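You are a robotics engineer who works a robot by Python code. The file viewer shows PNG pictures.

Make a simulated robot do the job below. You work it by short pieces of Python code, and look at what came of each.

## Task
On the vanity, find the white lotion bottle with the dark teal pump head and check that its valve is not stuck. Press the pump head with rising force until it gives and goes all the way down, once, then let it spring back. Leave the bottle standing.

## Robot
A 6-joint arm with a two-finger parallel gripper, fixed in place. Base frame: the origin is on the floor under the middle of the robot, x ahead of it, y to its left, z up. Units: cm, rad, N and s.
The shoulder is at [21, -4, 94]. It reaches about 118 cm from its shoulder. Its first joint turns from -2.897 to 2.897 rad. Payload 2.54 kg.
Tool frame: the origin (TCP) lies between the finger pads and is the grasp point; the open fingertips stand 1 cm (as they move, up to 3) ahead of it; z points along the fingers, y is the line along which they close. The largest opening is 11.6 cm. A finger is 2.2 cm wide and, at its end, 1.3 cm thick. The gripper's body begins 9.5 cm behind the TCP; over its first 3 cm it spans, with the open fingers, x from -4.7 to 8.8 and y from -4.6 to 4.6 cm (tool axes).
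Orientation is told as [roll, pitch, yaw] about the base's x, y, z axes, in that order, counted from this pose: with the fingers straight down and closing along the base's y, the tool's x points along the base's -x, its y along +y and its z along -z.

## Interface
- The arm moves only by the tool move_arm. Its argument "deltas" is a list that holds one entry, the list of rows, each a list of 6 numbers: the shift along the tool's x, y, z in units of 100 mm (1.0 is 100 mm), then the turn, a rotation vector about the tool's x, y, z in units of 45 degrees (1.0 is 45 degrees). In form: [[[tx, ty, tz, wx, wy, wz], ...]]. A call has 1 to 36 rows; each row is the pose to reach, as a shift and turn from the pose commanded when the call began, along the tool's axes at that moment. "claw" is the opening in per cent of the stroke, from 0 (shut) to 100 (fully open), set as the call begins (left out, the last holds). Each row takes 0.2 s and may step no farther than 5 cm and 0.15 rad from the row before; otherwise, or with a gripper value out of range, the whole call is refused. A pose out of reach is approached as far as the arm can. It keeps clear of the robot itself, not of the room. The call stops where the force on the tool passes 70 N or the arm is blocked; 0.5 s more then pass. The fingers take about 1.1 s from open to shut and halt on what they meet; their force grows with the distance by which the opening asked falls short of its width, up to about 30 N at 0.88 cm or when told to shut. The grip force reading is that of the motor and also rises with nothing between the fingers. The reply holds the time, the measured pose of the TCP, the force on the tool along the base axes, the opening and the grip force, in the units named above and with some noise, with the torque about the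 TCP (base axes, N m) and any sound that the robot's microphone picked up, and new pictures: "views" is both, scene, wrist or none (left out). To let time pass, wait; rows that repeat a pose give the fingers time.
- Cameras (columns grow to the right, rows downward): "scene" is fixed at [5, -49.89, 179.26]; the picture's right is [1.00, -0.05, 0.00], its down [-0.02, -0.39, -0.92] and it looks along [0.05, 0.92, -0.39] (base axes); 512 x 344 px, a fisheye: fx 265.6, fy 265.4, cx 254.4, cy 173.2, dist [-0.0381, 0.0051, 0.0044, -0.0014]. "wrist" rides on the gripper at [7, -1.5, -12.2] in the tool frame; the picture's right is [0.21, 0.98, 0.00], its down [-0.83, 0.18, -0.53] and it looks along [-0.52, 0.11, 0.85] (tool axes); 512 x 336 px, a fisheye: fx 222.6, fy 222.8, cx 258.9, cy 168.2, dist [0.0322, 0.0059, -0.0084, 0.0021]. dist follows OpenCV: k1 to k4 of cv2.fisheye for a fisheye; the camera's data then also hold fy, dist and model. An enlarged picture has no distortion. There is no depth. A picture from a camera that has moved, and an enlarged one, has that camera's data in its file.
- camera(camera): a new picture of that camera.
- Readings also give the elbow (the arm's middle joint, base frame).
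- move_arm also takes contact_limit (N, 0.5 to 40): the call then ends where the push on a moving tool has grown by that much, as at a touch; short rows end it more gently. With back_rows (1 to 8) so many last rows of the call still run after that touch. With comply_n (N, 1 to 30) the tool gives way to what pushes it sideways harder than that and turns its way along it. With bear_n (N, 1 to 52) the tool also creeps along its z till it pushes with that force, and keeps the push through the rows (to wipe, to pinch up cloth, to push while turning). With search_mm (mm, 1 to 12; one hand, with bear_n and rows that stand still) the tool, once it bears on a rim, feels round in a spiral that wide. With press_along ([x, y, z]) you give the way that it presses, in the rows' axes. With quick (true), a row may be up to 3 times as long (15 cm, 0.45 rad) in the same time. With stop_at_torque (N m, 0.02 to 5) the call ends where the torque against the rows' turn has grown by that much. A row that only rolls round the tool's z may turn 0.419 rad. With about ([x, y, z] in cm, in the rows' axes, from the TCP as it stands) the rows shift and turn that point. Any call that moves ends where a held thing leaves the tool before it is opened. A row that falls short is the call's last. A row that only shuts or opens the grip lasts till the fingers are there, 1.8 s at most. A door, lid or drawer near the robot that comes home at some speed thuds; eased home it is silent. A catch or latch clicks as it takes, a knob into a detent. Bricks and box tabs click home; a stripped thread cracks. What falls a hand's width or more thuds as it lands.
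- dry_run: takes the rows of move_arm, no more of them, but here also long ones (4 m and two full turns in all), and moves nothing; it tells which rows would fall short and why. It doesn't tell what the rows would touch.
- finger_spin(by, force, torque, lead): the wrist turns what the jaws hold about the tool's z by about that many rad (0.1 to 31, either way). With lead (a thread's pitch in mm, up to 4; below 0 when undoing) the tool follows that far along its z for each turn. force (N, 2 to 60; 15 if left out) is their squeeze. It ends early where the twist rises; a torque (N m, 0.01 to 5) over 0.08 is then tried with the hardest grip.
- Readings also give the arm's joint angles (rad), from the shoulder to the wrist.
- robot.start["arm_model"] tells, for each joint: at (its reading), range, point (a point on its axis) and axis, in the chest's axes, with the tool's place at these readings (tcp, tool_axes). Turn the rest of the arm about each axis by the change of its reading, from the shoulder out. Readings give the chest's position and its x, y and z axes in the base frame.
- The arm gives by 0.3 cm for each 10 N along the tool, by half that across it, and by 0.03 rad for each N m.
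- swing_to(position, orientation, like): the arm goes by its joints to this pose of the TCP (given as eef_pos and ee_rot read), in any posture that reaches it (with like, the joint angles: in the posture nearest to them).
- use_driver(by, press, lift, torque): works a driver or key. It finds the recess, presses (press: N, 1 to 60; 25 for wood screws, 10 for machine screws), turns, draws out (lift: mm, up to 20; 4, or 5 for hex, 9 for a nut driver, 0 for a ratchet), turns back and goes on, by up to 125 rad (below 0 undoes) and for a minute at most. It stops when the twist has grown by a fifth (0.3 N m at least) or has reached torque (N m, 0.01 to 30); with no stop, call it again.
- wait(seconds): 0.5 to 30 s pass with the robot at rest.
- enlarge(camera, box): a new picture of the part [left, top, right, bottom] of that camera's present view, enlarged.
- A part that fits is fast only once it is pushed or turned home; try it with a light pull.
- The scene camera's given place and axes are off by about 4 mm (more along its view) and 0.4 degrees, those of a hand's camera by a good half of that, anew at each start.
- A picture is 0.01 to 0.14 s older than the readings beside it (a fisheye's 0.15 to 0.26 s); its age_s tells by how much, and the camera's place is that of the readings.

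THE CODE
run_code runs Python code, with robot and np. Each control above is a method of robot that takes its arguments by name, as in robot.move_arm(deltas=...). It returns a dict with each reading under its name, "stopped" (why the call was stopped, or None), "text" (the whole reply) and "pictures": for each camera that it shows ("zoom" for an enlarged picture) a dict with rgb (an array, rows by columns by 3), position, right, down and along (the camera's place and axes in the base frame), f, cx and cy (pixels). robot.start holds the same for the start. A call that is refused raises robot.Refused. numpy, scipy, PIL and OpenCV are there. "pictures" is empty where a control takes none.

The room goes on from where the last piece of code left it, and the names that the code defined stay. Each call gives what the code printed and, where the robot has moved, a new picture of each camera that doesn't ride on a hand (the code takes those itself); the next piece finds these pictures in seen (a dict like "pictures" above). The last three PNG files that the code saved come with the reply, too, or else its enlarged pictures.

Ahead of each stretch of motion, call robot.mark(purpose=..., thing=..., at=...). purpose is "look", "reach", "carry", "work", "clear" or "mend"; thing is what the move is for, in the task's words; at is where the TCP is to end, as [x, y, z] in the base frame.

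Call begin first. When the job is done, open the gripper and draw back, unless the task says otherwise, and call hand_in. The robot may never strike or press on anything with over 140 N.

Request:
begin()

```text
The code runs in /workdir/runs/start0.
time: 0.0
eef_pos: [35.97, -16.87, 130.78]
ee_rot: [-0.004, 0.0, 0.0]
contact_force: [0.2, -0.6, 0.8]
torque: [-0.03, -0.03, 0.01]
grip_width: 11.58
gripper_force: 0.0
joint angles: [0.71, -0.531, 0.0, 0.955, -0.002, 1.569, -0.71]
elbow: [3.83, 10.83, 132.49]
chest position: [20.97, 0.08, 94.03]
chest axes: [[1.0, 0.0, -0.0008], [0.0, 1.0, 0.0001], [0.0008, -0.0001, 1.0]]
at 0 s; pictures: scene
```

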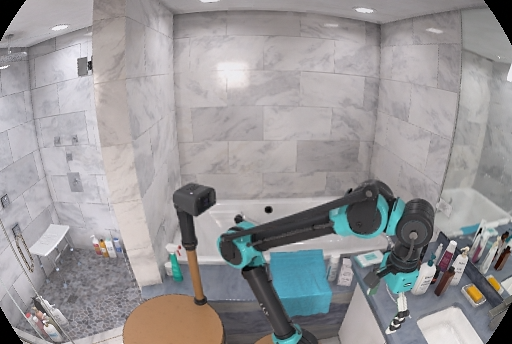

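```python
from PIL import Image
print(robot.start.keys())
print(robot.start['arm_model'])
r=robot.enlarge(camera='scene',box=[384,215,512,343])
z=r['pictures']['zoom']; print({k:v for k,v in z.items() if k!='rgb'}, z['rgb'].shape)
Image.fromarray(z['rgb']).save('z1.png')
w=robot.camera(camera='wrist')['pictures']['wrist']
print({k:v for k,v in w.items() if k!='rgb'})
Image.fromarray(w['rgb']).resize((1024,672),Image.LANCZOS).save('w1.png')
```

```text
dict_keys(['stopped', 'text', 'time', 'eef_pos', 'ee_rot', 'contact_force', 'torque', 'grip_width', 'gripper_force', 'joint angles', 'elbow', 'chest position', 'chest axes', 'pictures', 'arm_model'])
{'at': [0.71087, -0.53093, 0.0, 0.95522, -0.00157, 1.56835, -0.71035], 'range': [[-2.86234, 2.86234], [-0.90757, 1.46608], [0.0, 0.0], [0.48869, 2.9147], [-2.86234, 2.86234], [-2.00713, 2.00713], [-3.00197, 3.00197]], 'point': [[-0.07, -3.99, -16.08], [-0.08, -3.99, -0.08], [-5.21, 0.42, 11.43], [-17.19, 10.71, 38.3], [7.22, -10.32, 61.11], [14.8, -16.84, 61.12], [14.81, -16.86, 54.62]], 'axis': [[0.0008, -0.0001, -1.0], [0.0, 0.0, 0.0], [0.0, 0.0, 0.0], [0.0, 0.0, 0.0], [0.7578, -0.6525, 0.0007], [0.6525, 0.7578, -0.0012], [0.0016, -0.0029, -1.0]], 'slides': [False, False, False, False, False, False, False], 'tcp': [14.83, -16.91, 36.62], 'tool_axes': [[-1.0, 0.0005, -0.0016], [0.0005, 1.0, -0.0029], [0.0016, -0.0029, -1.0]]}
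{'position': array([  5.  , -49.89, 179.26]), 'right': array([ 0.9985, -0.0545,  0.    ]), 'down': array([-0.021 , -0.3858, -0.9223]), 'along': array([ 0.0502,  0.921 , -0.3864]), 'f': 260.0, 'cx': -45.7, 'cy': -45.7, 'age_s': 0.219} (512, 512, 3)
{'position': array([ 28.99, -18.33, 142.88]), 'right': array([-0.2145,  0.9767, -0.0026]), 'down': array([0.8262, 0.1828, 0.5329]), 'along': array([ 0.521 ,  0.1122, -0.8461]), 'f': 222.6, 'cx': 258.9, 'cy': 168.2, 'fy': 222.8, 'dist': array([ 0.0322,  0.0059, -0.0084,  0.0021]), 'model': 'fisheye', 'age_s': 0.221}
at 0 s; pictures: z1.png, w1.png
```

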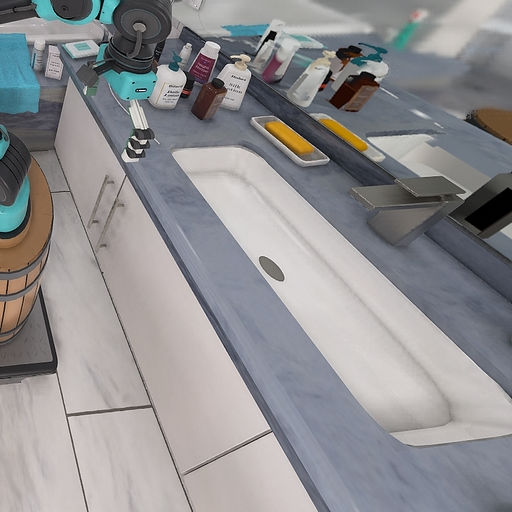

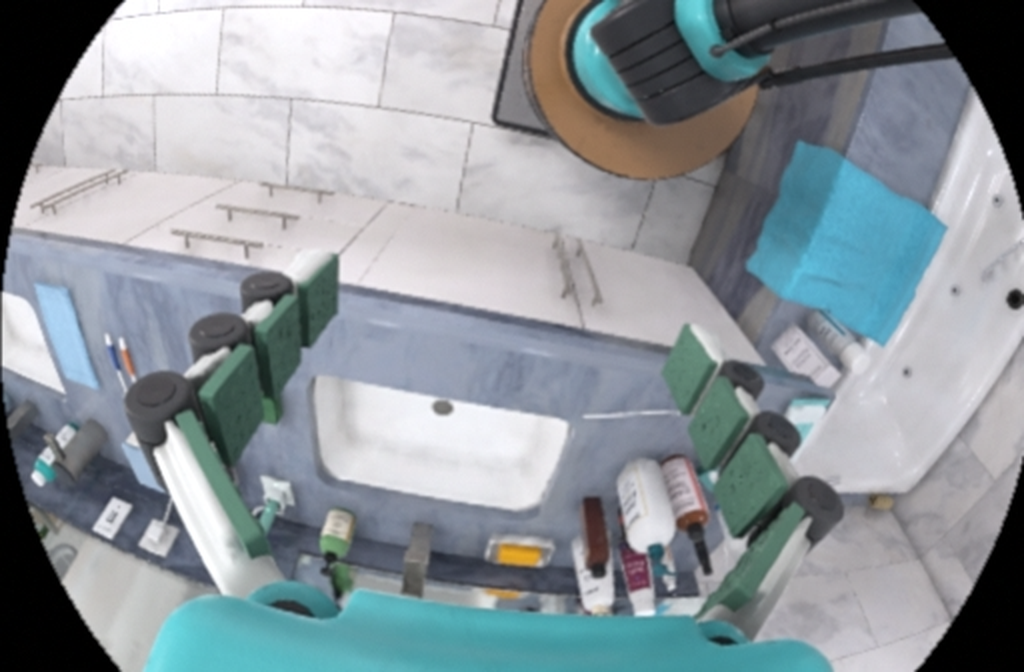

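```python
def show(z): print({k:v for k,v in z.items() if k!='rgb'}, z['rgb'].shape)
zs=robot.enlarge(camera='scene',box=[400,232,470,302])['pictures']['zoom']; show(zs)
Image.fromarray(zs['rgb']).resize((1024,1024),Image.LANCZOS).save('z1.png')
zw=robot.enlarge(camera='wrist',box=[280,215,380,315])['pictures']['zoom']; show(zw)
Image.fromarray(zw['rgb']).resize((1024,1024),Image.LANCZOS).save('z2.png')
```

```text
{'position': array([  5.  , -49.89, 179.26]), 'right': array([ 0.9985, -0.0545,  0.    ]), 'down': array([-0.021 , -0.3858, -0.9223]), 'along': array([ 0.0502,  0.921 , -0.3864]), 'f': 812.4, 'cx': -514.3, 'cy': -154.9, 'age_s': 0.219} (512, 512, 3)
{'position': array([ 28.99, -18.33, 142.88]), 'right': array([-0.2145,  0.9767, -0.0026]), 'down': array([0.8262, 0.1828, 0.5329]), 'along': array([ 0.521 ,  0.1122, -0.8461]), 'f': 801.5, 'cx': -64.8, 'cy': -171.1, 'age_s': 0.221} (512, 512, 3)
at 0 s; pictures: z1.png, z2.png
```

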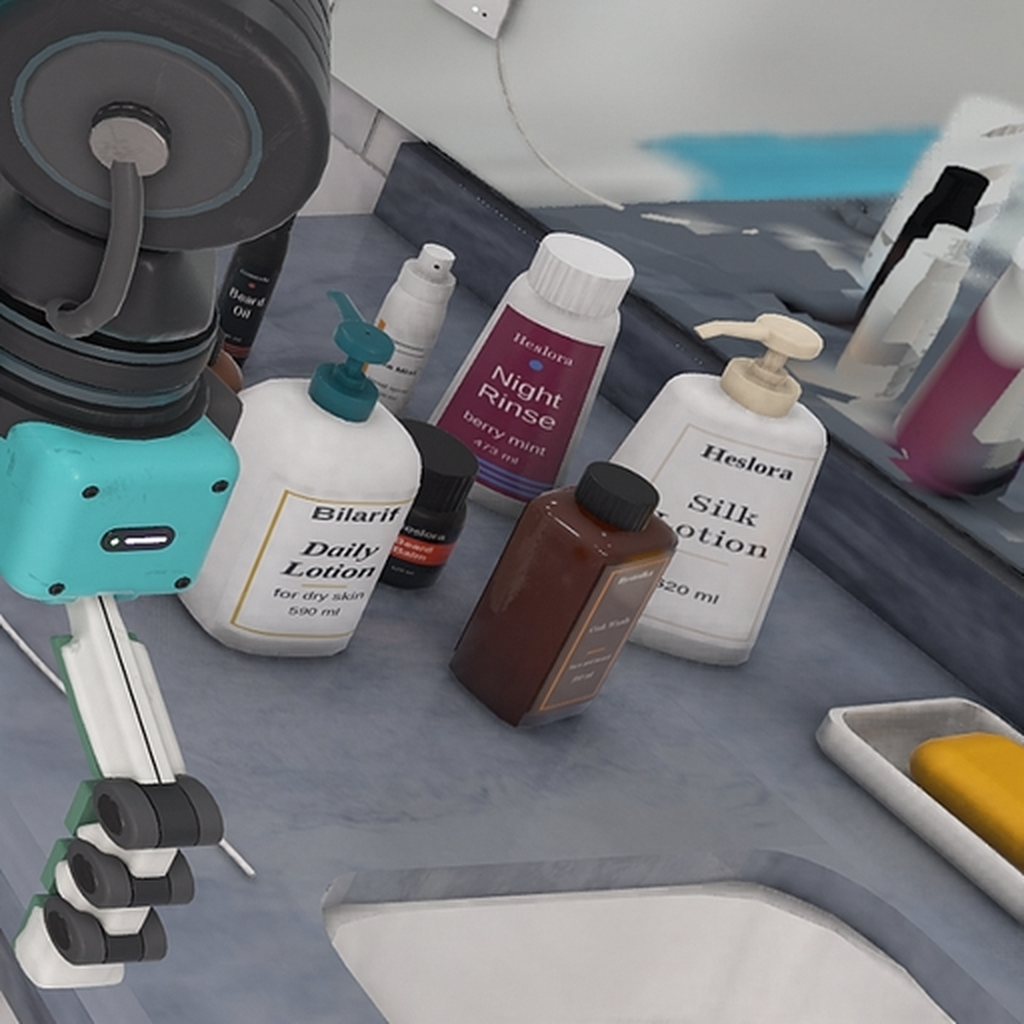

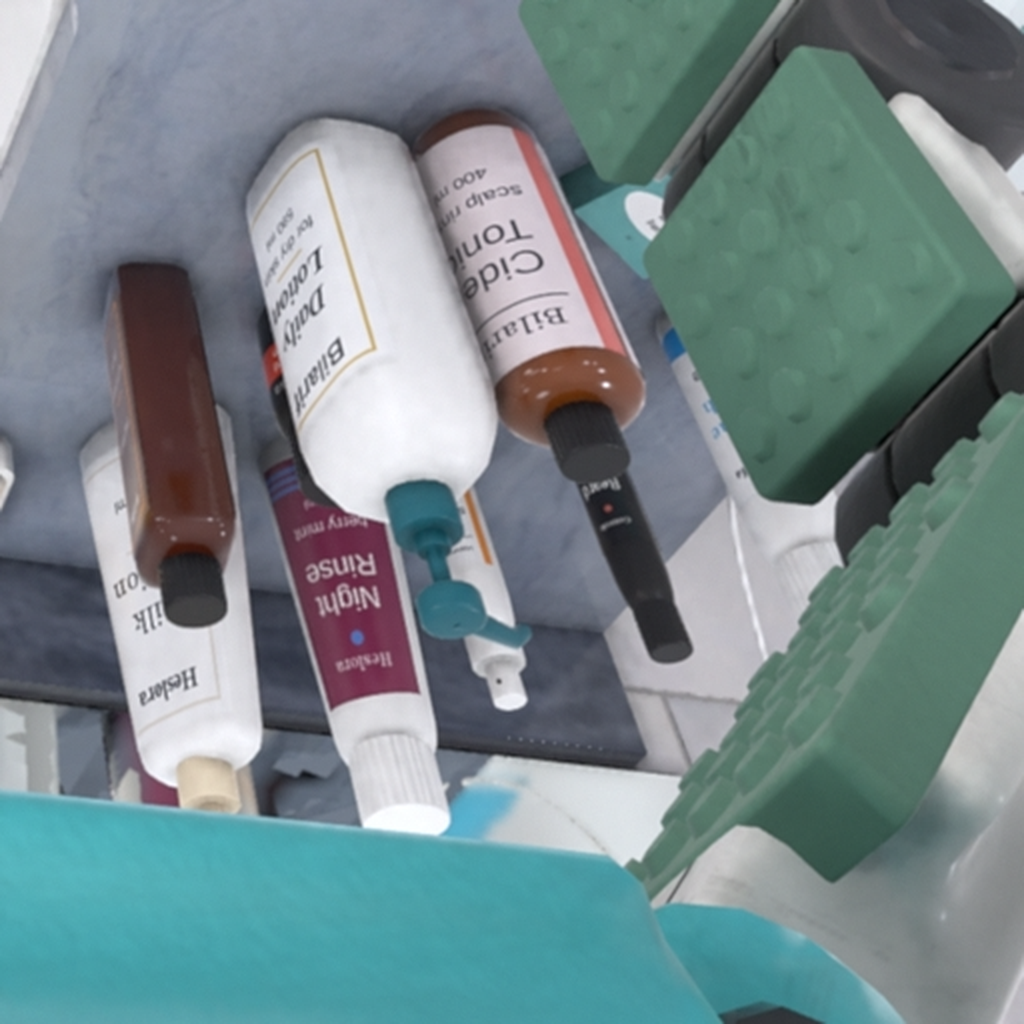

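```python
def ray(z,u,v,s=1):
    u=(u+.5)/s-.5; v=(v+.5)/s-.5
    d=z['right']*(u-z['cx'])/z['f']+z['down']*(v-z['cy'])/z['f']+z['along']
    return np.array(z['position']),d/np.linalg.norm(d)
def tri(*rs):
    A=np.zeros((3,3));b=np.zeros(3)
    for p,d in rs:
        M=np.eye(3)-np.outer(d,d);A+=M;b+=M@p
    x=np.linalg.solve(A,b)
    return x.round(2),[round(float(np.linalg.norm(np.cross(x-p,d))),2) for p,d in rs]
for n,a,b in [('head',(365,336),(452,614)),('nozzle',(331,293),(527,632)),('browncap',(622,482),(194,606)),('rinse',(587,257),(406,818)),('mist',(437,251),(511,700))]:
    print(n,tri(ray(zs,*a,2),ray(zw,*b,2)))
zs2=robot.enlarge(camera='scene',box=[420,250,442,272])['pictures']['zoom']; show(zs2)
Image.fromarray(zs2['rgb']).resize((1024,1024),Image.LANCZOS).save('z1.png')
zw2=robot.enlarge(camera='wrist',box=[312,265,347,300])['pictures']['zoom']; show(zw2)
Image.fromarray(zw2['rgb']).resize((1024,1024),Image.LANCZOS).save('z2.png')
z3=robot.enlarge(camera='wrist',box=[10,170,200,320])['pictures']['zoom']; show(z3)
Image.fromarray(z3['rgb']).save('z3.png')
```

```text
head (array([ 90.04,  18.8 , 108.15]), [0.43, 0.43])
nozzle (array([ 91.27,  22.65, 107.82]), [0.52, 0.52])
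browncap (array([102.7 ,  13.21, 102.07]), [0.38, 0.38])
rinse (array([112.99,  26.97, 105.63]), [0.5, 0.5])
mist (array([110.24,  33.06, 100.83]), [0.51, 0.51])
{'position': array([  5.  , -49.89, 179.26]), 'right': array([ 0.9985, -0.0545,  0.    ]), 'down': array([-0.021 , -0.3858, -0.9223]), 'along': array([ 0.0502,  0.921 , -0.3864]), 'f': 1910.0, 'cx': -1371.5, 'cy': -556.2, 'age_s': 0.219} (512, 512, 3)
{'position': array([ 28.99, -18.33, 142.88]), 'right': array([-0.2145,  0.9767, -0.0026]), 'down': array([0.8262, 0.1828, 0.5329]), 'along': array([ 0.521 ,  0.1122, -0.8461]), 'f': 1910.0, 'cx': -437.8, 'cy': -861.4, 'age_s': 0.221} (512, 512, 3)
{'position': array([ 28.99, -18.33, 142.88]), 'right': array([-0.2145,  0.9767, -0.0026]), 'down': array([0.8262, 0.1828, 0.5329]), 'along': array([ 0.521 ,  0.1122, -0.8461]), 'f': 239.7, 'cx': 513.9, 'cy': -2.2, 'age_s': 0.221} (512, 512, 3)
at 0 s; pictures: z1.png, z2.png, z3.png
```

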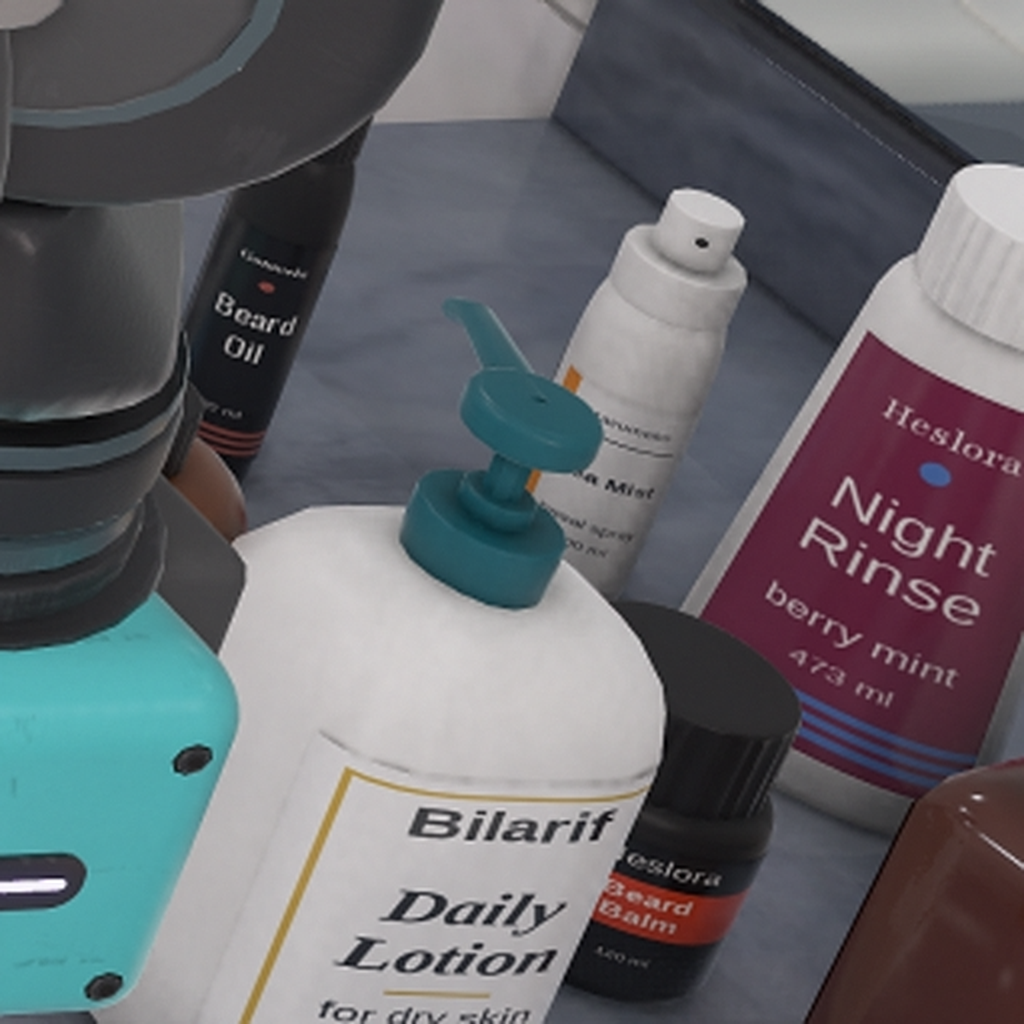

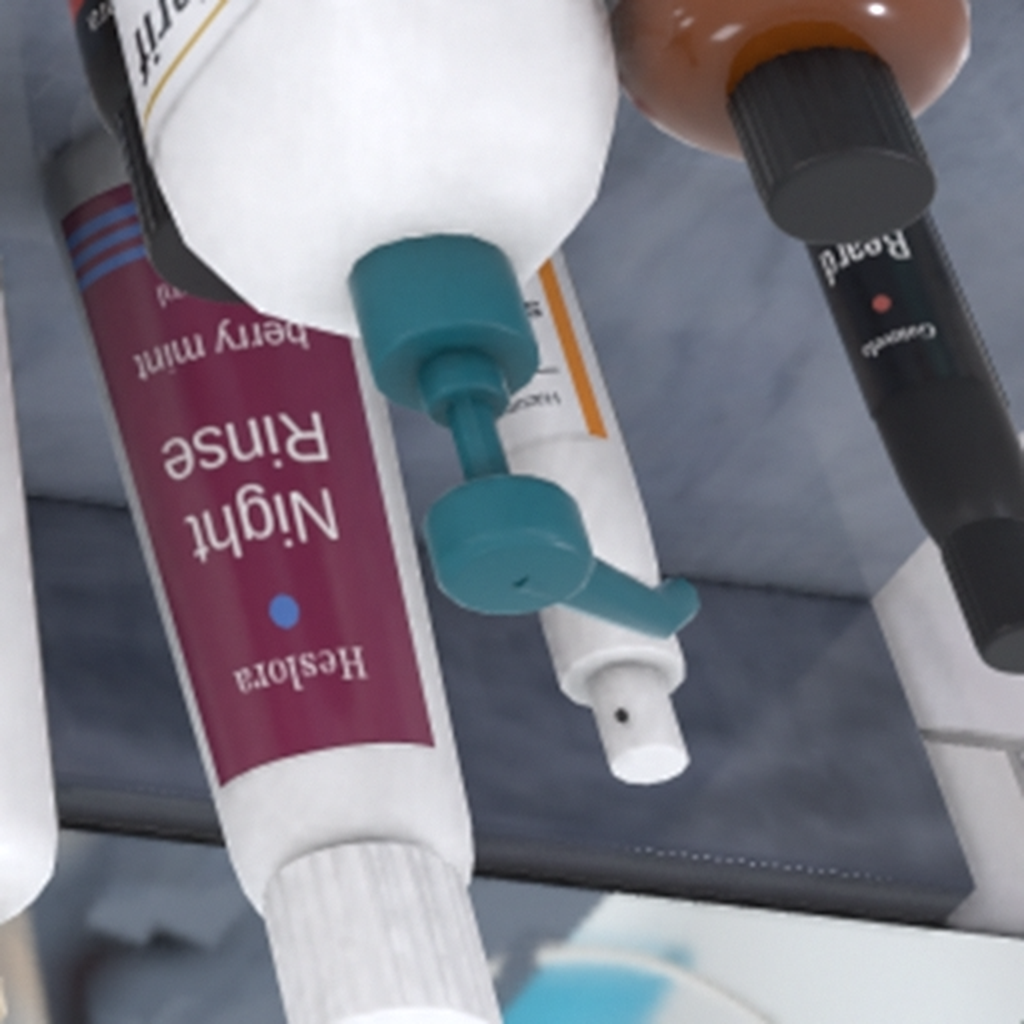

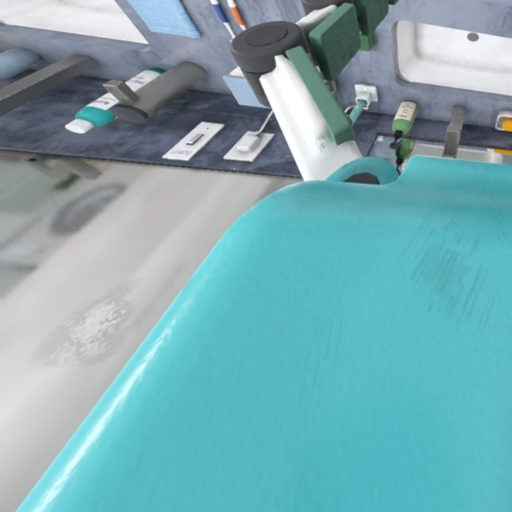

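```python
print(tri(ray(zs2,541,398,2),ray(zw2,520,582,2)))
print('mist hole',tri(ray(zs2,702,243,2),ray(zw2,622,716,2)))
print('blue dot',tri(ray(zs2,935,474,2),ray(zw2,284,611,2)))
print('red dot',tri(ray(zs2,267,287,2),ray(zw2,881,303,2)))
a=robot.enlarge(camera='wrist',box=[140,245,195,300])['pictures']['zoom']
b=robot.enlarge(camera='wrist',box=[5,195,65,255])['pictures']['zoom']
Image.fromarray(np.hstack([a['rgb'],b['rgb']])).save('z3.png')
from scipy.spatial.transform import Rotation as Rot
R0=np.diag([-1.,1,-1])
def Rtool(rpy): return Rot.from_euler('xyz',rpy).as_matrix()@R0
p0=np.array(robot.start['eef_pos']);R=Rtool(robot.start['ee_rot'])
rows=[list(R.T@(np.array(t)-p0)/10)+[0,0,0] for t in [(62,1,127),(89.5,18.5,119),(90,19,108),(93,21,112)]]
print(robot.dry_run(deltas=[rows])['text'])
```

```text
(array([ 89.9 ,  18.68, 108.63]), [0.52, 0.52])
mist hole (array([109.74,  32.33, 100.2 ]), [0.58, 0.58])
blue dot (array([111.67,  25.96,  97.71]), [0.56, 0.56])
red dot (array([101.32,  36.35,  95.25]), [0.59, 0.59])
every row is in reach
at 0 s; pictures: scene, z3.png
```

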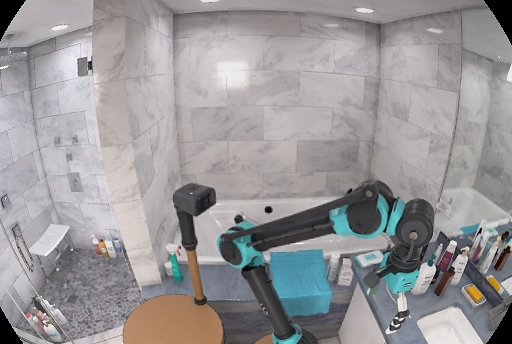

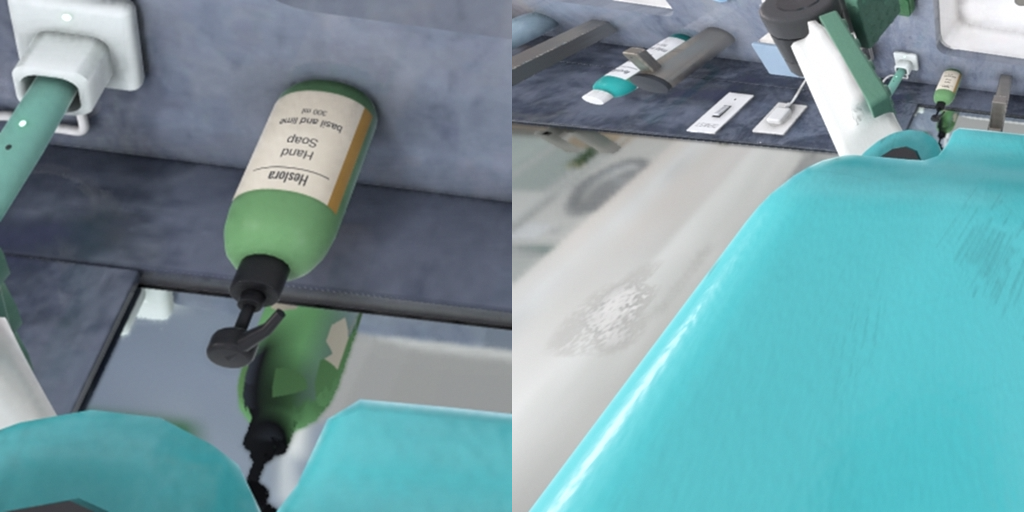

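```python
cmd=p0.copy()
def rows_to(target,step=3.5,nmin=3):
    d=np.array(target,float)-cmd
    n=max(nmin,int(np.ceil(np.linalg.norm(d)*1.57/step)))
    s=(1-np.cos(np.pi*np.arange(1,n+1)/n))/2
    return [list(R.T@(d*k)/10)+[0,0,0] for k in s]
T=[88.5,17.9,119.0]
robot.mark(purpose='reach',thing='dark teal pump head of the white lotion bottle',at=T)
r=robot.move_arm(deltas=[rows_to(T,4.6)],claw=0)
cmd=np.array(T)
print(r['text'])
w=robot.camera(camera='wrist')['pictures']['wrist'];show(w)
Image.fromarray(w['rgb']).resize((1024,672),Image.LANCZOS).save('w1.png')
zw3=robot.enlarge(camera='wrist',box=[205,90,315,200])['pictures']['zoom']; show(zw3)
Image.fromarray(zw3['rgb']).resize((1024,1024),Image.LANCZOS).save('z2.png')
```

```text
time: 5.5
eef_pos: [88.56, 17.77, 119.03]
ee_rot: [-0.004, 0.0, -0.002]
contact_force: [0.4, -0.3, 0.1]
torque: [-0.02, 0.03, -0.03]
grip_width: 0.02
gripper_force: 25.1
joint angles: [-0.314, 0.541, 0.0, 1.279, -0.003, 1.571, 0.316]
elbow: [42.7, 3.17, 132.02]
joints allow a turn about the tool's z of: [2.618, -3.316]
chest position: [20.99, 0.1, 94.02]
chest axes: [[1.0, 0.0, -0.001], [0.0, 1.0, -0.0001], [0.001, 0.0001, 1.0]]
{'position': array([ 81.41,  16.2 , 131.06]), 'right': array([-0.2123,  0.9772, -0.0057]), 'down': array([0.8255, 0.1824, 0.5341]), 'along': array([ 0.523 ,  0.1087, -0.8454]), 'f': 222.6, 'cx': 258.9, 'cy': 168.2, 'fy': 222.8, 'dist': array([ 0.0322,  0.0059, -0.0084,  0.0021]), 'model': 'fisheye', 'age_s': 0.226} (336, 512, 3)
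{'position': array([ 81.41,  16.2 , 131.06]), 'right': array([-0.2123,  0.9772, -0.0057]), 'down': array([0.8255, 0.1824, 0.5341]), 'along': array([ 0.523 ,  0.1087, -0.8454]), 'f': 978.7, 'cx': 250.6, 'cy': 366.3, 'age_s': 0.226} (512, 512, 3)
at 6 s; pictures: scene, w1.png, z2.png
```

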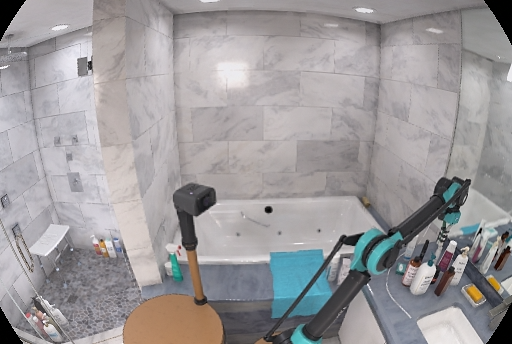

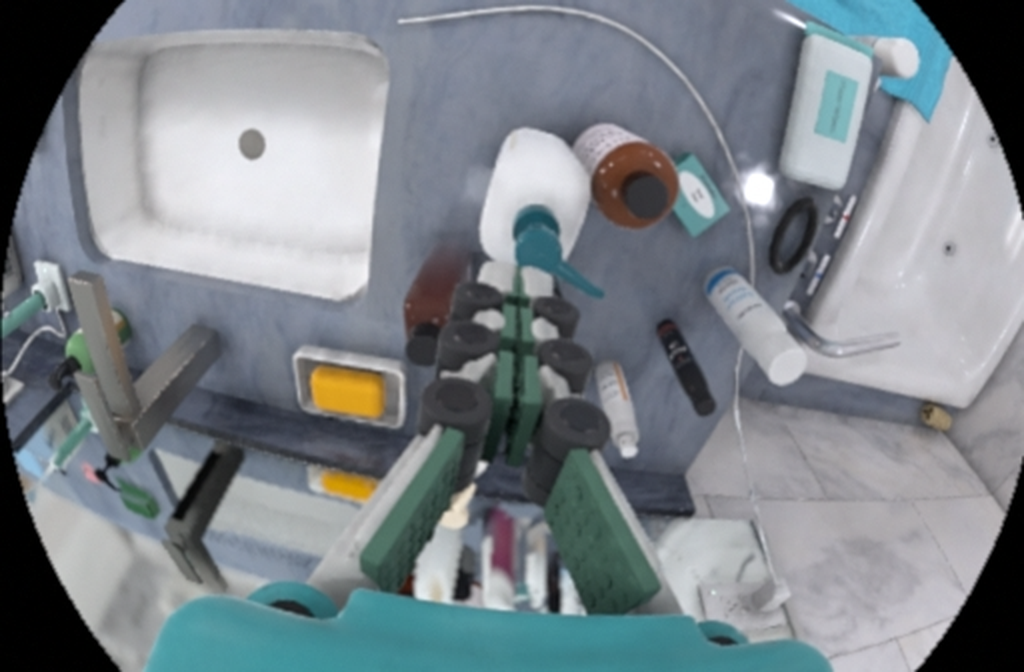

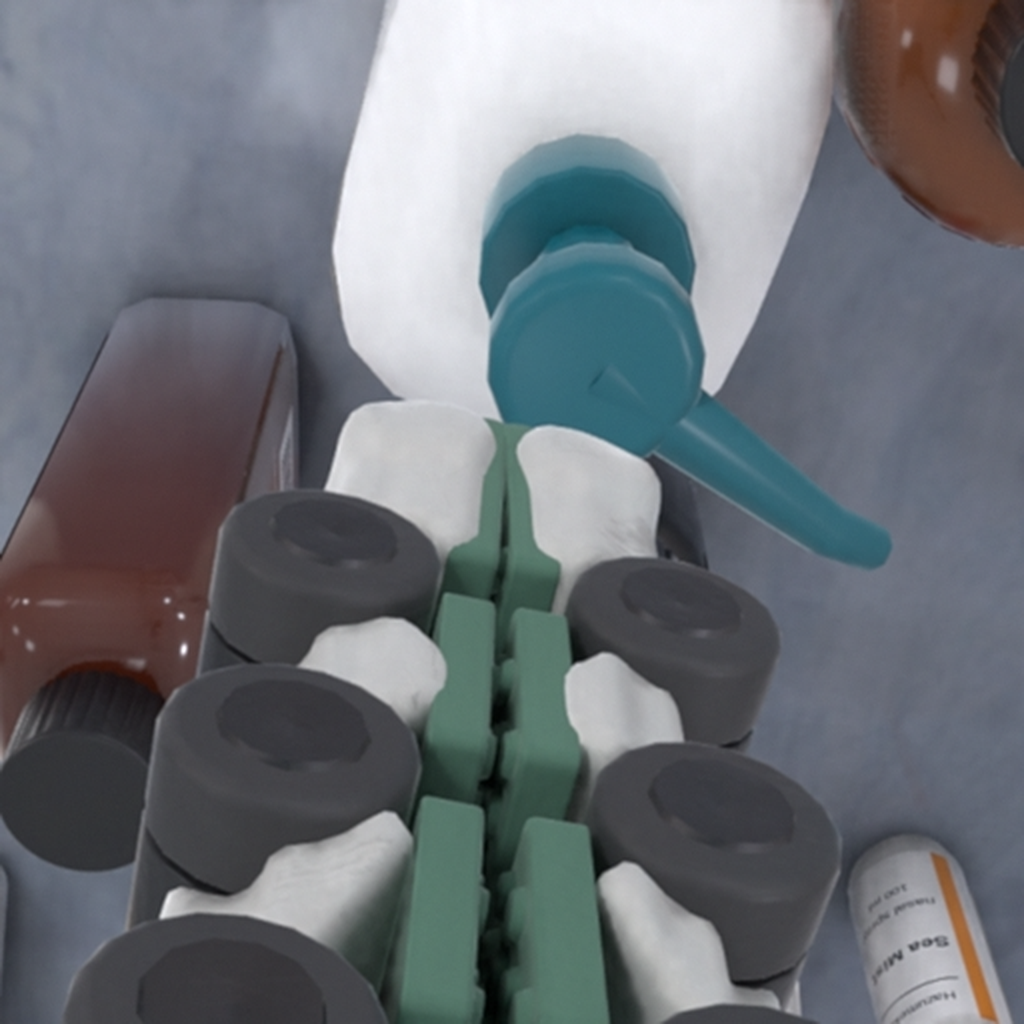

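```python
print('ww',tri(ray(zw3,602,378,2),ray(zw2,520,582,2)))
print('ws',tri(ray(zw3,602,378,2),ray(zs2,541,398,2)))
zs3=robot.enlarge(camera='scene',box=[415,222,465,272])['pictures']['zoom']; show(zs3)
Image.fromarray(zs3['rgb']).resize((1024,1024),Image.LANCZOS).save('z1.png')
zs4=robot.enlarge(camera='scene',box=[400,232,470,302])['pictures']['zoom']
Image.fromarray(zs4['rgb']).resize((1024,1024),Image.LANCZOS).save('z2.png')
def atz(rr,z):
    p,d=rr; return (p+d*(z-p[2])/d[2]).round(2)
for z in (118,117,116): print(z,atz(ray(zw3,506,422,2),z),atz(ray(zw3,345,420,2),z),atz(ray(zw3,658,480,2),z))
```

```text
ww (array([ 89.95,  19.17, 108.84]), [0.01, 0.01])
ws (array([ 90.66,  19.14, 107.58]), [0.29, 0.29])
{'position': array([  5.  , -49.89, 179.26]), 'right': array([ 0.9985, -0.0545,  0.    ]), 'down': array([-0.021 , -0.3858, -0.9223]), 'along': array([ 0.0502,  0.921 , -0.3864]), 'f': 1206.6, 'cx': -861.8, 'cy': -197.6, 'age_s': 0.225} (512, 512, 3)
118 [ 86.9   17.35 118.  ] [ 87.14  16.22 118.  ] [ 87.11  18.53 118.  ]
117 [ 87.32  17.44 117.  ] [ 87.58  16.22 117.  ] [ 87.55  18.71 117.  ]
116 [ 87.75  17.53 116.  ] [ 88.01  16.22 116.  ] [ 87.98  18.89 116.  ]
at 6 s; pictures: z1.png, z2.png
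```

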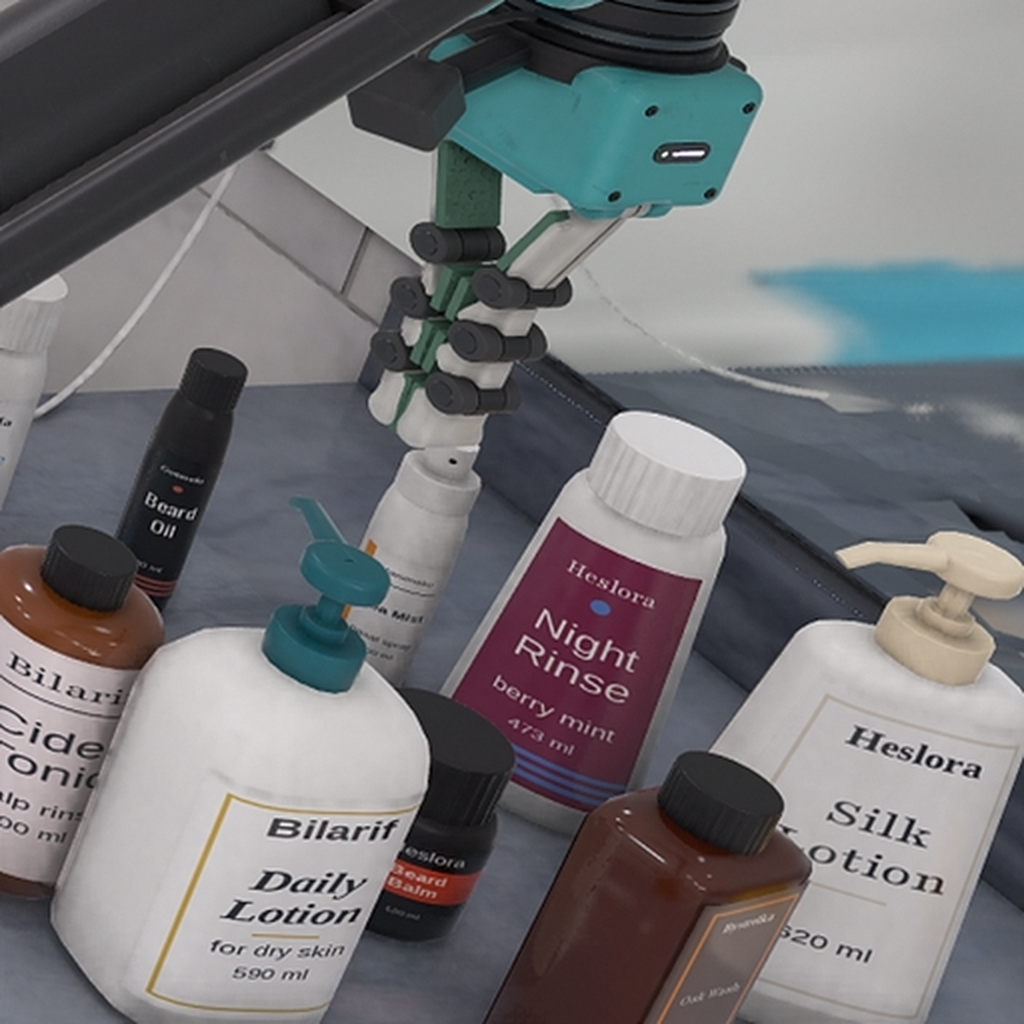

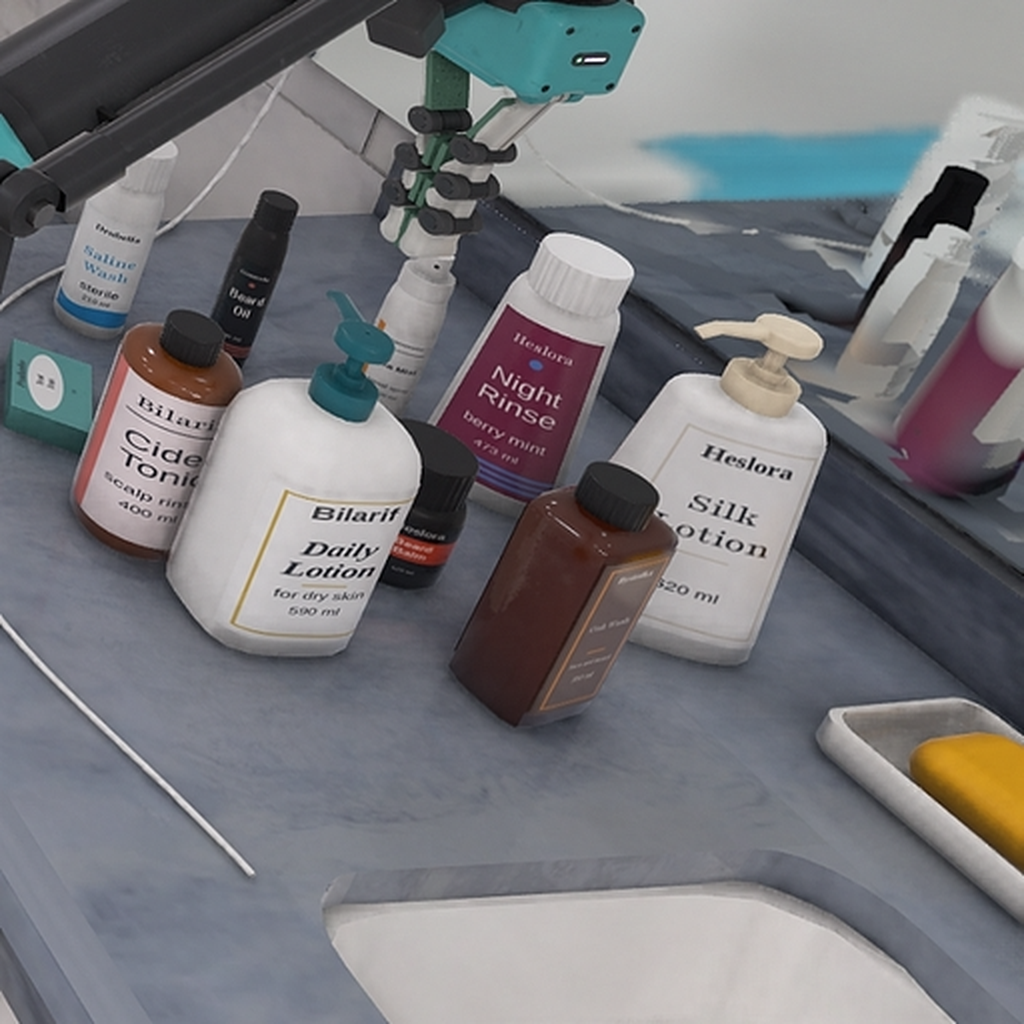

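```python
print('tip edge',tri(ray(zw3,506,422,2),ray(zs3,394,428,2)))
print('knuckle -y 1',tri(ray(zw3,334,532,2),ray(zs3,440,391,2)))
print('knuckle +y 1',tri(ray(zw3,680,603,2),ray(zs3,384,349,2)))
print('knuckle -y 2',tri(ray(zw3,293,724,2),ray(zs3,464,340,2)))
print('knuckle +y 2',tri(ray(zw3,722,811,2),ray(zs3,403,295,2)))
print('head c',tri(ray(zw3,596,366,2),ray(zs3,348,562,2)))
print('dimple',tri(ray(zw3,602,378,2),ray(zs3,351,560,2)))
print('head c ww',tri(ray(zw3,596,366,2),ray(zw2,513,573,2)))
for z in (108.8,108,107.5): print(z,atz(ray(zw3,596,366,2),z),atz(ray(zw3,490,366,2),z),atz(ray(zw3,703,366,2),z))
# heights along the stem from the first wrist view
def zaxis(rr,xy):
    p,d=rr; t=np.dot(np.array(xy)-p[:2],d[:2])/np.dot(d[:2],d[:2]); return (p+t*d).round(2)
for n,uv in [('top',(513,573)),('head bottom',(503,518)),('boss top',(468,403)),('collar top',(455,365)),('collar bottom',(436,283))]:
    print(n,zaxis(ray(zw2,*uv,2),(89.85,19.05)))
```

```text
tip edge (array([ 88.03,  17.4 , 115.76]), [0.23, 0.23])
knuckle -y 1 (array([ 87.91,  16.21, 118.48]), [0.13, 0.13])
knuckle +y 1 (array([ 88.06,  18.78, 118.29]), [0.18, 0.18])
knuckle -y 2 (array([ 88.06,  16.21, 120.78]), [0.07, 0.07])
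knuckle +y 2 (array([ 88.28,  19.01, 120.57]), [0.12, 0.12])
head c (array([ 90.52,  19.06, 107.51]), [0.26, 0.26])
dimple (array([ 90.68,  19.15, 107.53]), [0.29, 0.29])
head c ww (array([ 89.86,  19.06, 108.74]), [0.01, 0.01])
108.8 [ 89.83  19.06 108.8 ] [ 90.11  17.82 108.8 ] [ 89.56  20.32 108.8 ]
108 [ 90.14  19.16 108.  ] [ 90.42  17.87 108.  ] [ 89.85  20.46 108.  ]
107.5 [ 90.33  19.23 107.5 ] [ 90.62  17.91 107.5 ] [ 90.03  20.56 107.5 ]
top [ 89.85  19.05 108.75]
head bottom [ 89.8   19.13 107.86]
boss top [ 89.81  19.11 105.89]
collar top [ 89.83  19.09 105.21]
collar bottom [ 89.78  19.16 103.74]
at 6 s; pictures: none, as the robot has not moved
```

```python
T=[89.85,19.45,112.0]
robot.mark(purpose='reach',thing='dark teal pump head of the white lotion bottle',at=T)
r=robot.move_arm(deltas=[rows_to(T,2.0)])
cmd=np.array(T)
print(r['text'])
zw4=robot.enlarge(camera='wrist',box=[215,85,305,175])['pictures']['zoom']; show(zw4)
Image.fromarray(zw4['rgb']).resize((1024,1024),Image.LANCZOS).save('z2.png')
zs5=robot.enlarge(camera='scene',box=[420,250,442,272])['pictures']['zoom']
Image.fromarray(zs5['rgb']).resize((1024,1024),Image.LANCZOS).save('z1.png')
```

```text
time: 7.1
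eef_pos: [89.84, 19.37, 111.94]
ee_rot: [-0.006, 0.0, -0.002]
contact_force: [0.3, -0.1, 0.4]
torque: [0.01, 0.0, 0.01]
grip_width: 0.02
gripper_force: 25.3
joint angles: [-0.33, 0.555, 0.0, 1.454, -0.005, 1.571, 0.33]
elbow: [43.39, 3.31, 131.94]
joints allow a turn about the tool's z of: [2.618, -3.316]
chest position: [20.99, 0.1, 94.02]
chest axes: [[1.0, 0.0, -0.0011], [0.0, 1.0, -0.0002], [0.0011, 0.0002, 1.0]]
{'position': array([ 82.86,  17.92, 124.06]), 'right': array([-0.2131,  0.977 , -0.0032]), 'down': array([0.826 , 0.1819, 0.5335]), 'along': array([ 0.5218,  0.1111, -0.8458]), 'f': 1198.5, 'cx': 249.4, 'cy': 474.0, 'age_s': 0.221} (512, 512, 3)
at 7 s; pictures: scene, z2.png, z1.png
```

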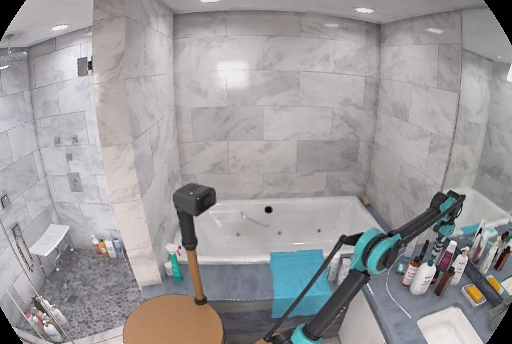

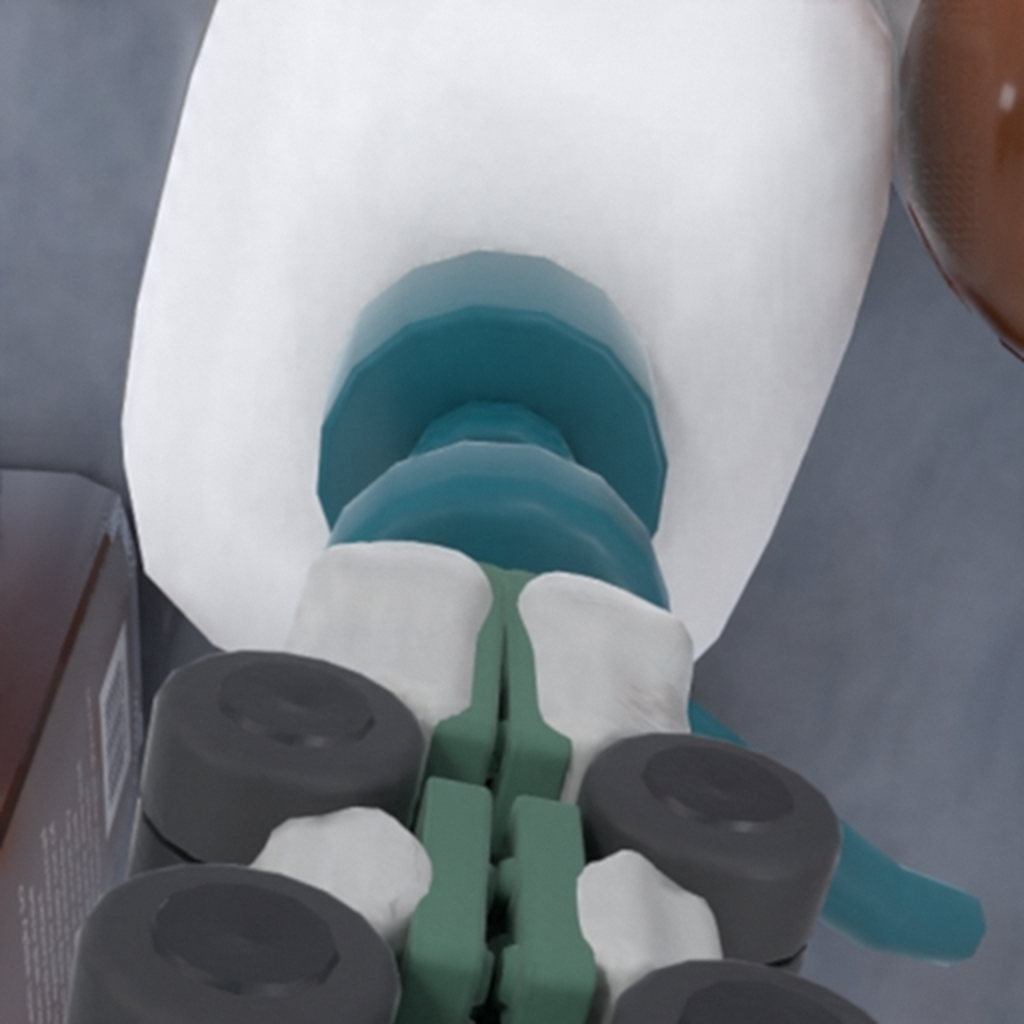

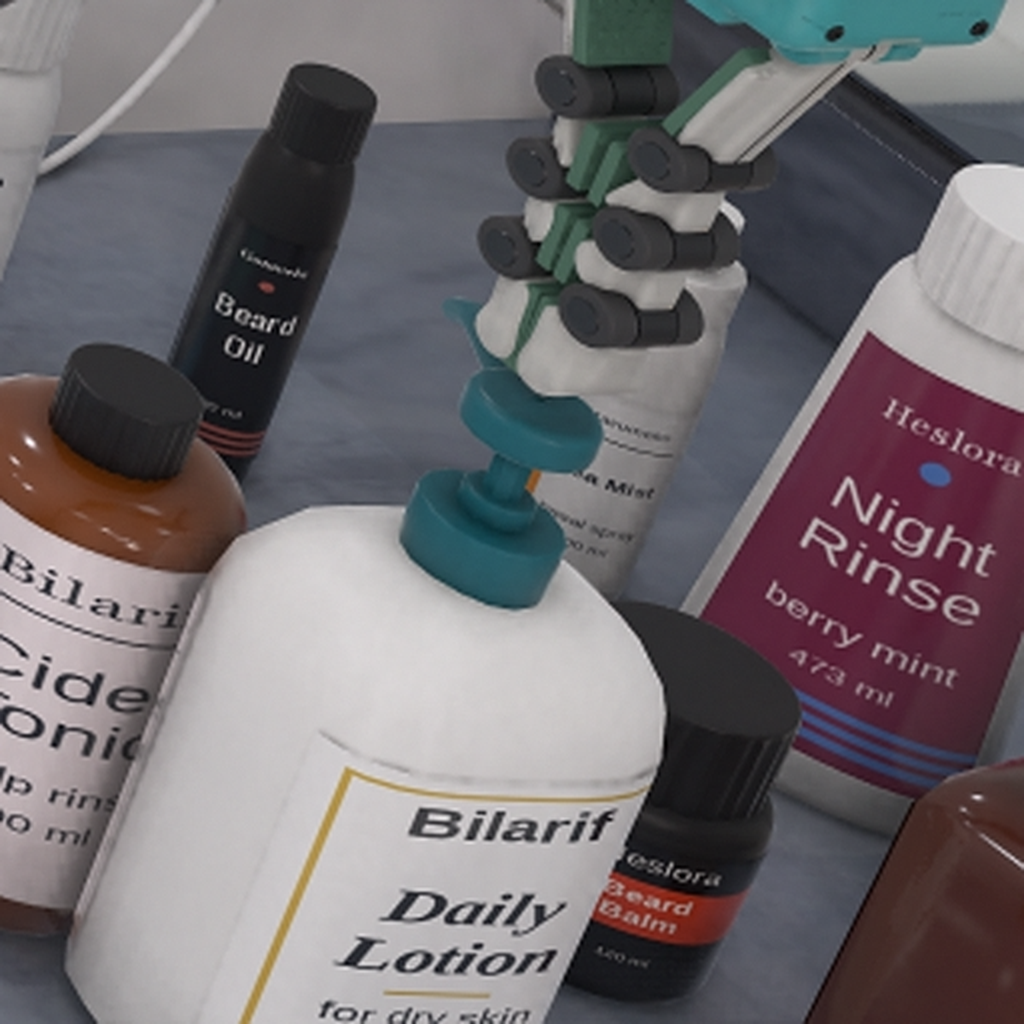

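```python
print('collar',atz(ray(zw4,492,474,2),105.2),'tip edge',atz(ray(zw4,505,568,2),109.6))
robot.mark(purpose='work',thing='dark teal pump head of the white lotion bottle',at=[89.85,19.4,109.2])
log=[]
def down(d,n,**k):
    r=robot.move_arm(deltas=[[[0,0,d*(i+1)/n/10,0,0,0] for i in range(n)]],**k)
    log.append((r['eef_pos'][2],r['contact_force'][2]))
    print(r['time'],r['eef_pos'],r['contact_force'],r['torque'],r['stopped'],[l for l in r['text'].split('\n') if 'sound' in l.lower()])
    return r
r=down(1.6,6,contact_limit=12)
print(r['text'])
z=robot.enlarge(camera='scene',box=[420,250,442,272])['pictures']['zoom']
Image.fromarray(z['rgb']).resize((1024,1024),Image.LANCZOS).save('z1.png')
```

```text
collar [ 89.98  19.35 105.2 ] tip edge [ 88.92  19.23 109.6 ]
8.6 [89.83, 19.46, 110.75] [0.2, 1.8, 7.0] [0.07, -0.04, -0.02] None []
time: 8.6
eef_pos: [89.83, 19.46, 110.75]
ee_rot: [-0.002, -0.002, -0.002]
contact_force: [0.2, 1.8, 7.0]
torque: [0.07, -0.04, -0.02]
grip_width: 0.02
gripper_force: 23.1
joint angles: [-0.328, 0.548, 0.0, 1.491, -0.003, 1.569, 0.33]
elbow: [42.95, 3.24, 131.82]
joints allow a turn about the tool's z of: [2.618, -3.316]
chest position: [20.98, 0.11, 94.03]
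chest axes: [[1.0, 0.0, -0.0009], [0.0, 1.0, -0.0002], [0.0009, 0.0002, 1.0]]
at 9 s; pictures: scene, z1.png
```

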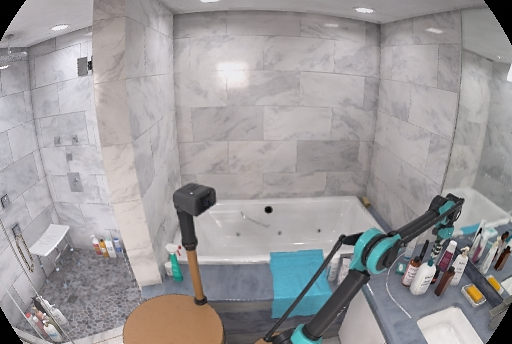

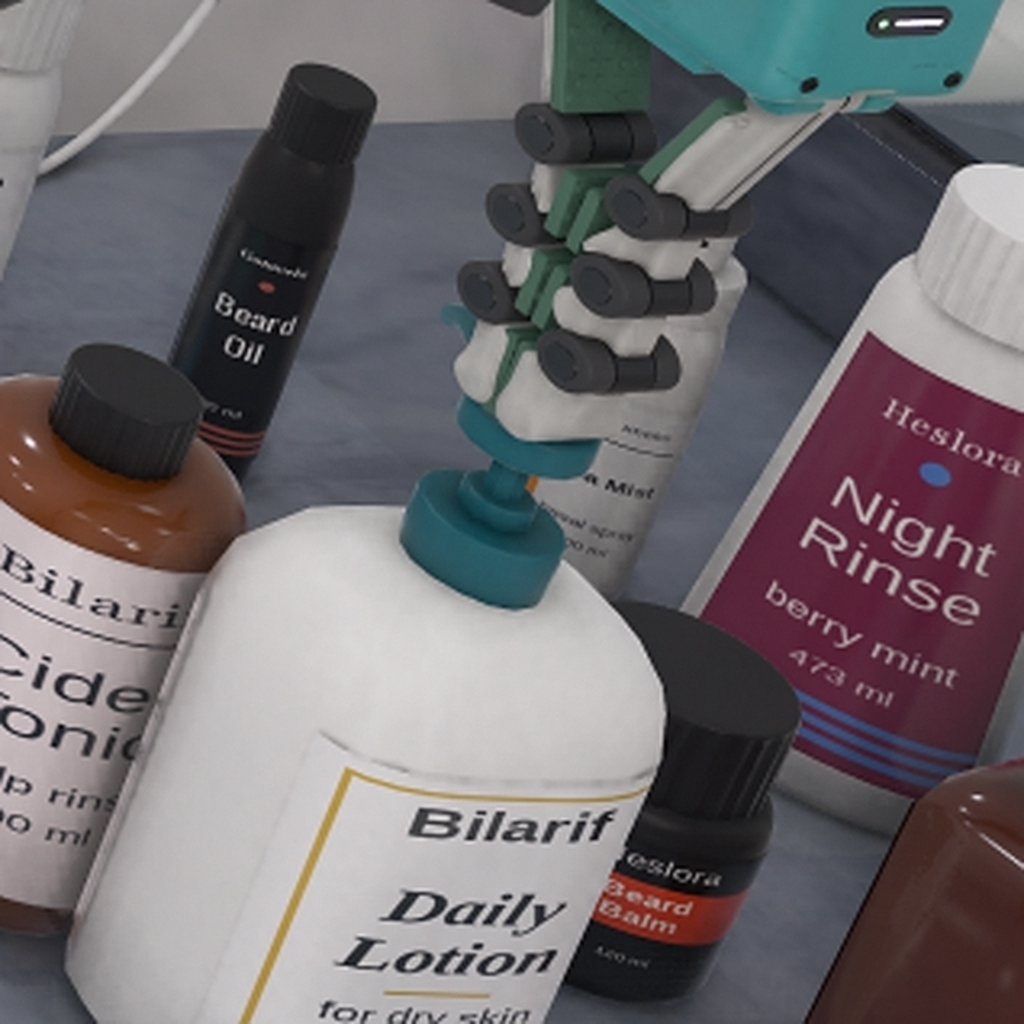

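```python
r=down(1.0,5,contact_limit=30)
z=robot.enlarge(camera='scene',box=[420,250,442,272])['pictures']['zoom']
Image.fromarray(z['rgb']).resize((1024,1024),Image.LANCZOS).save('z1.png')
```

```text
9.9 [89.83, 19.41, 109.93] [2.7, 1.6, 14.0] [0.05, -0.06, -0.01] None []
at 10 s; pictures: scene, z1.png
```

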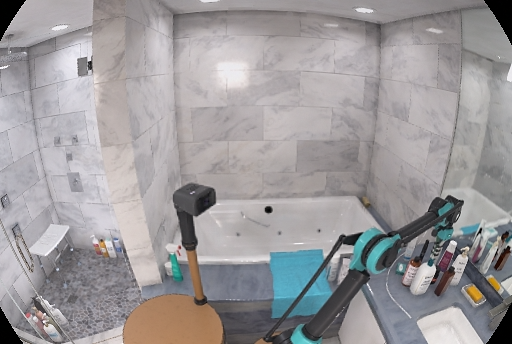

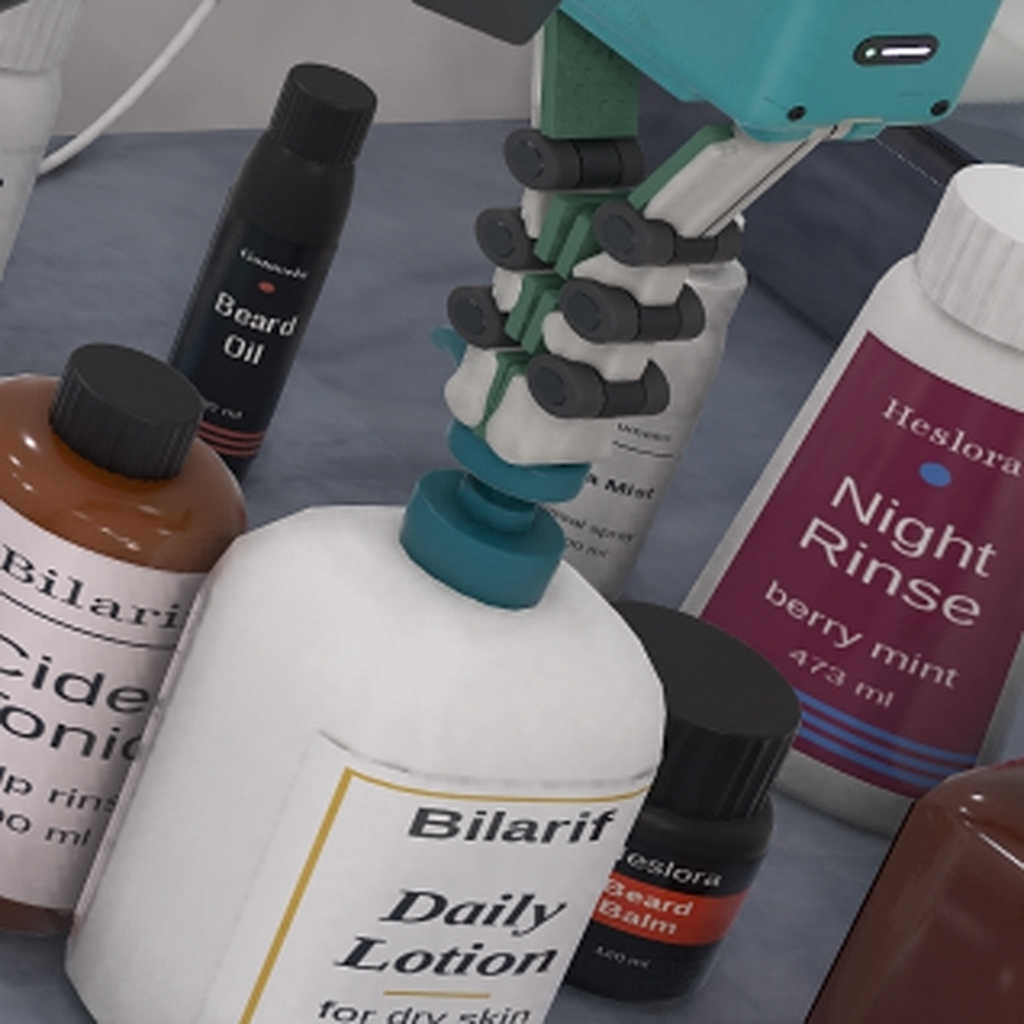

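```python
r=down(1.1,5,contact_limit=25)
z=robot.enlarge(camera='scene',box=[420,250,442,272])['pictures']['zoom']
Image.fromarray(z['rgb']).resize((1024,1024),Image.LANCZOS).save('z1.png')
zA=z
wA=robot.enlarge(camera='wrist',box=[215,85,305,175])['pictures']['zoom']
Image.fromarray(wA['rgb']).resize((1024,1024),Image.LANCZOS).save('z2.png')
```

```text
11.1 [89.72, 19.44, 109.6] [5.4, 3.2, 34.3] [0.12, -0.15, -0.01] None []
at 11 s; pictures: scene, z1.png, z2.png
```

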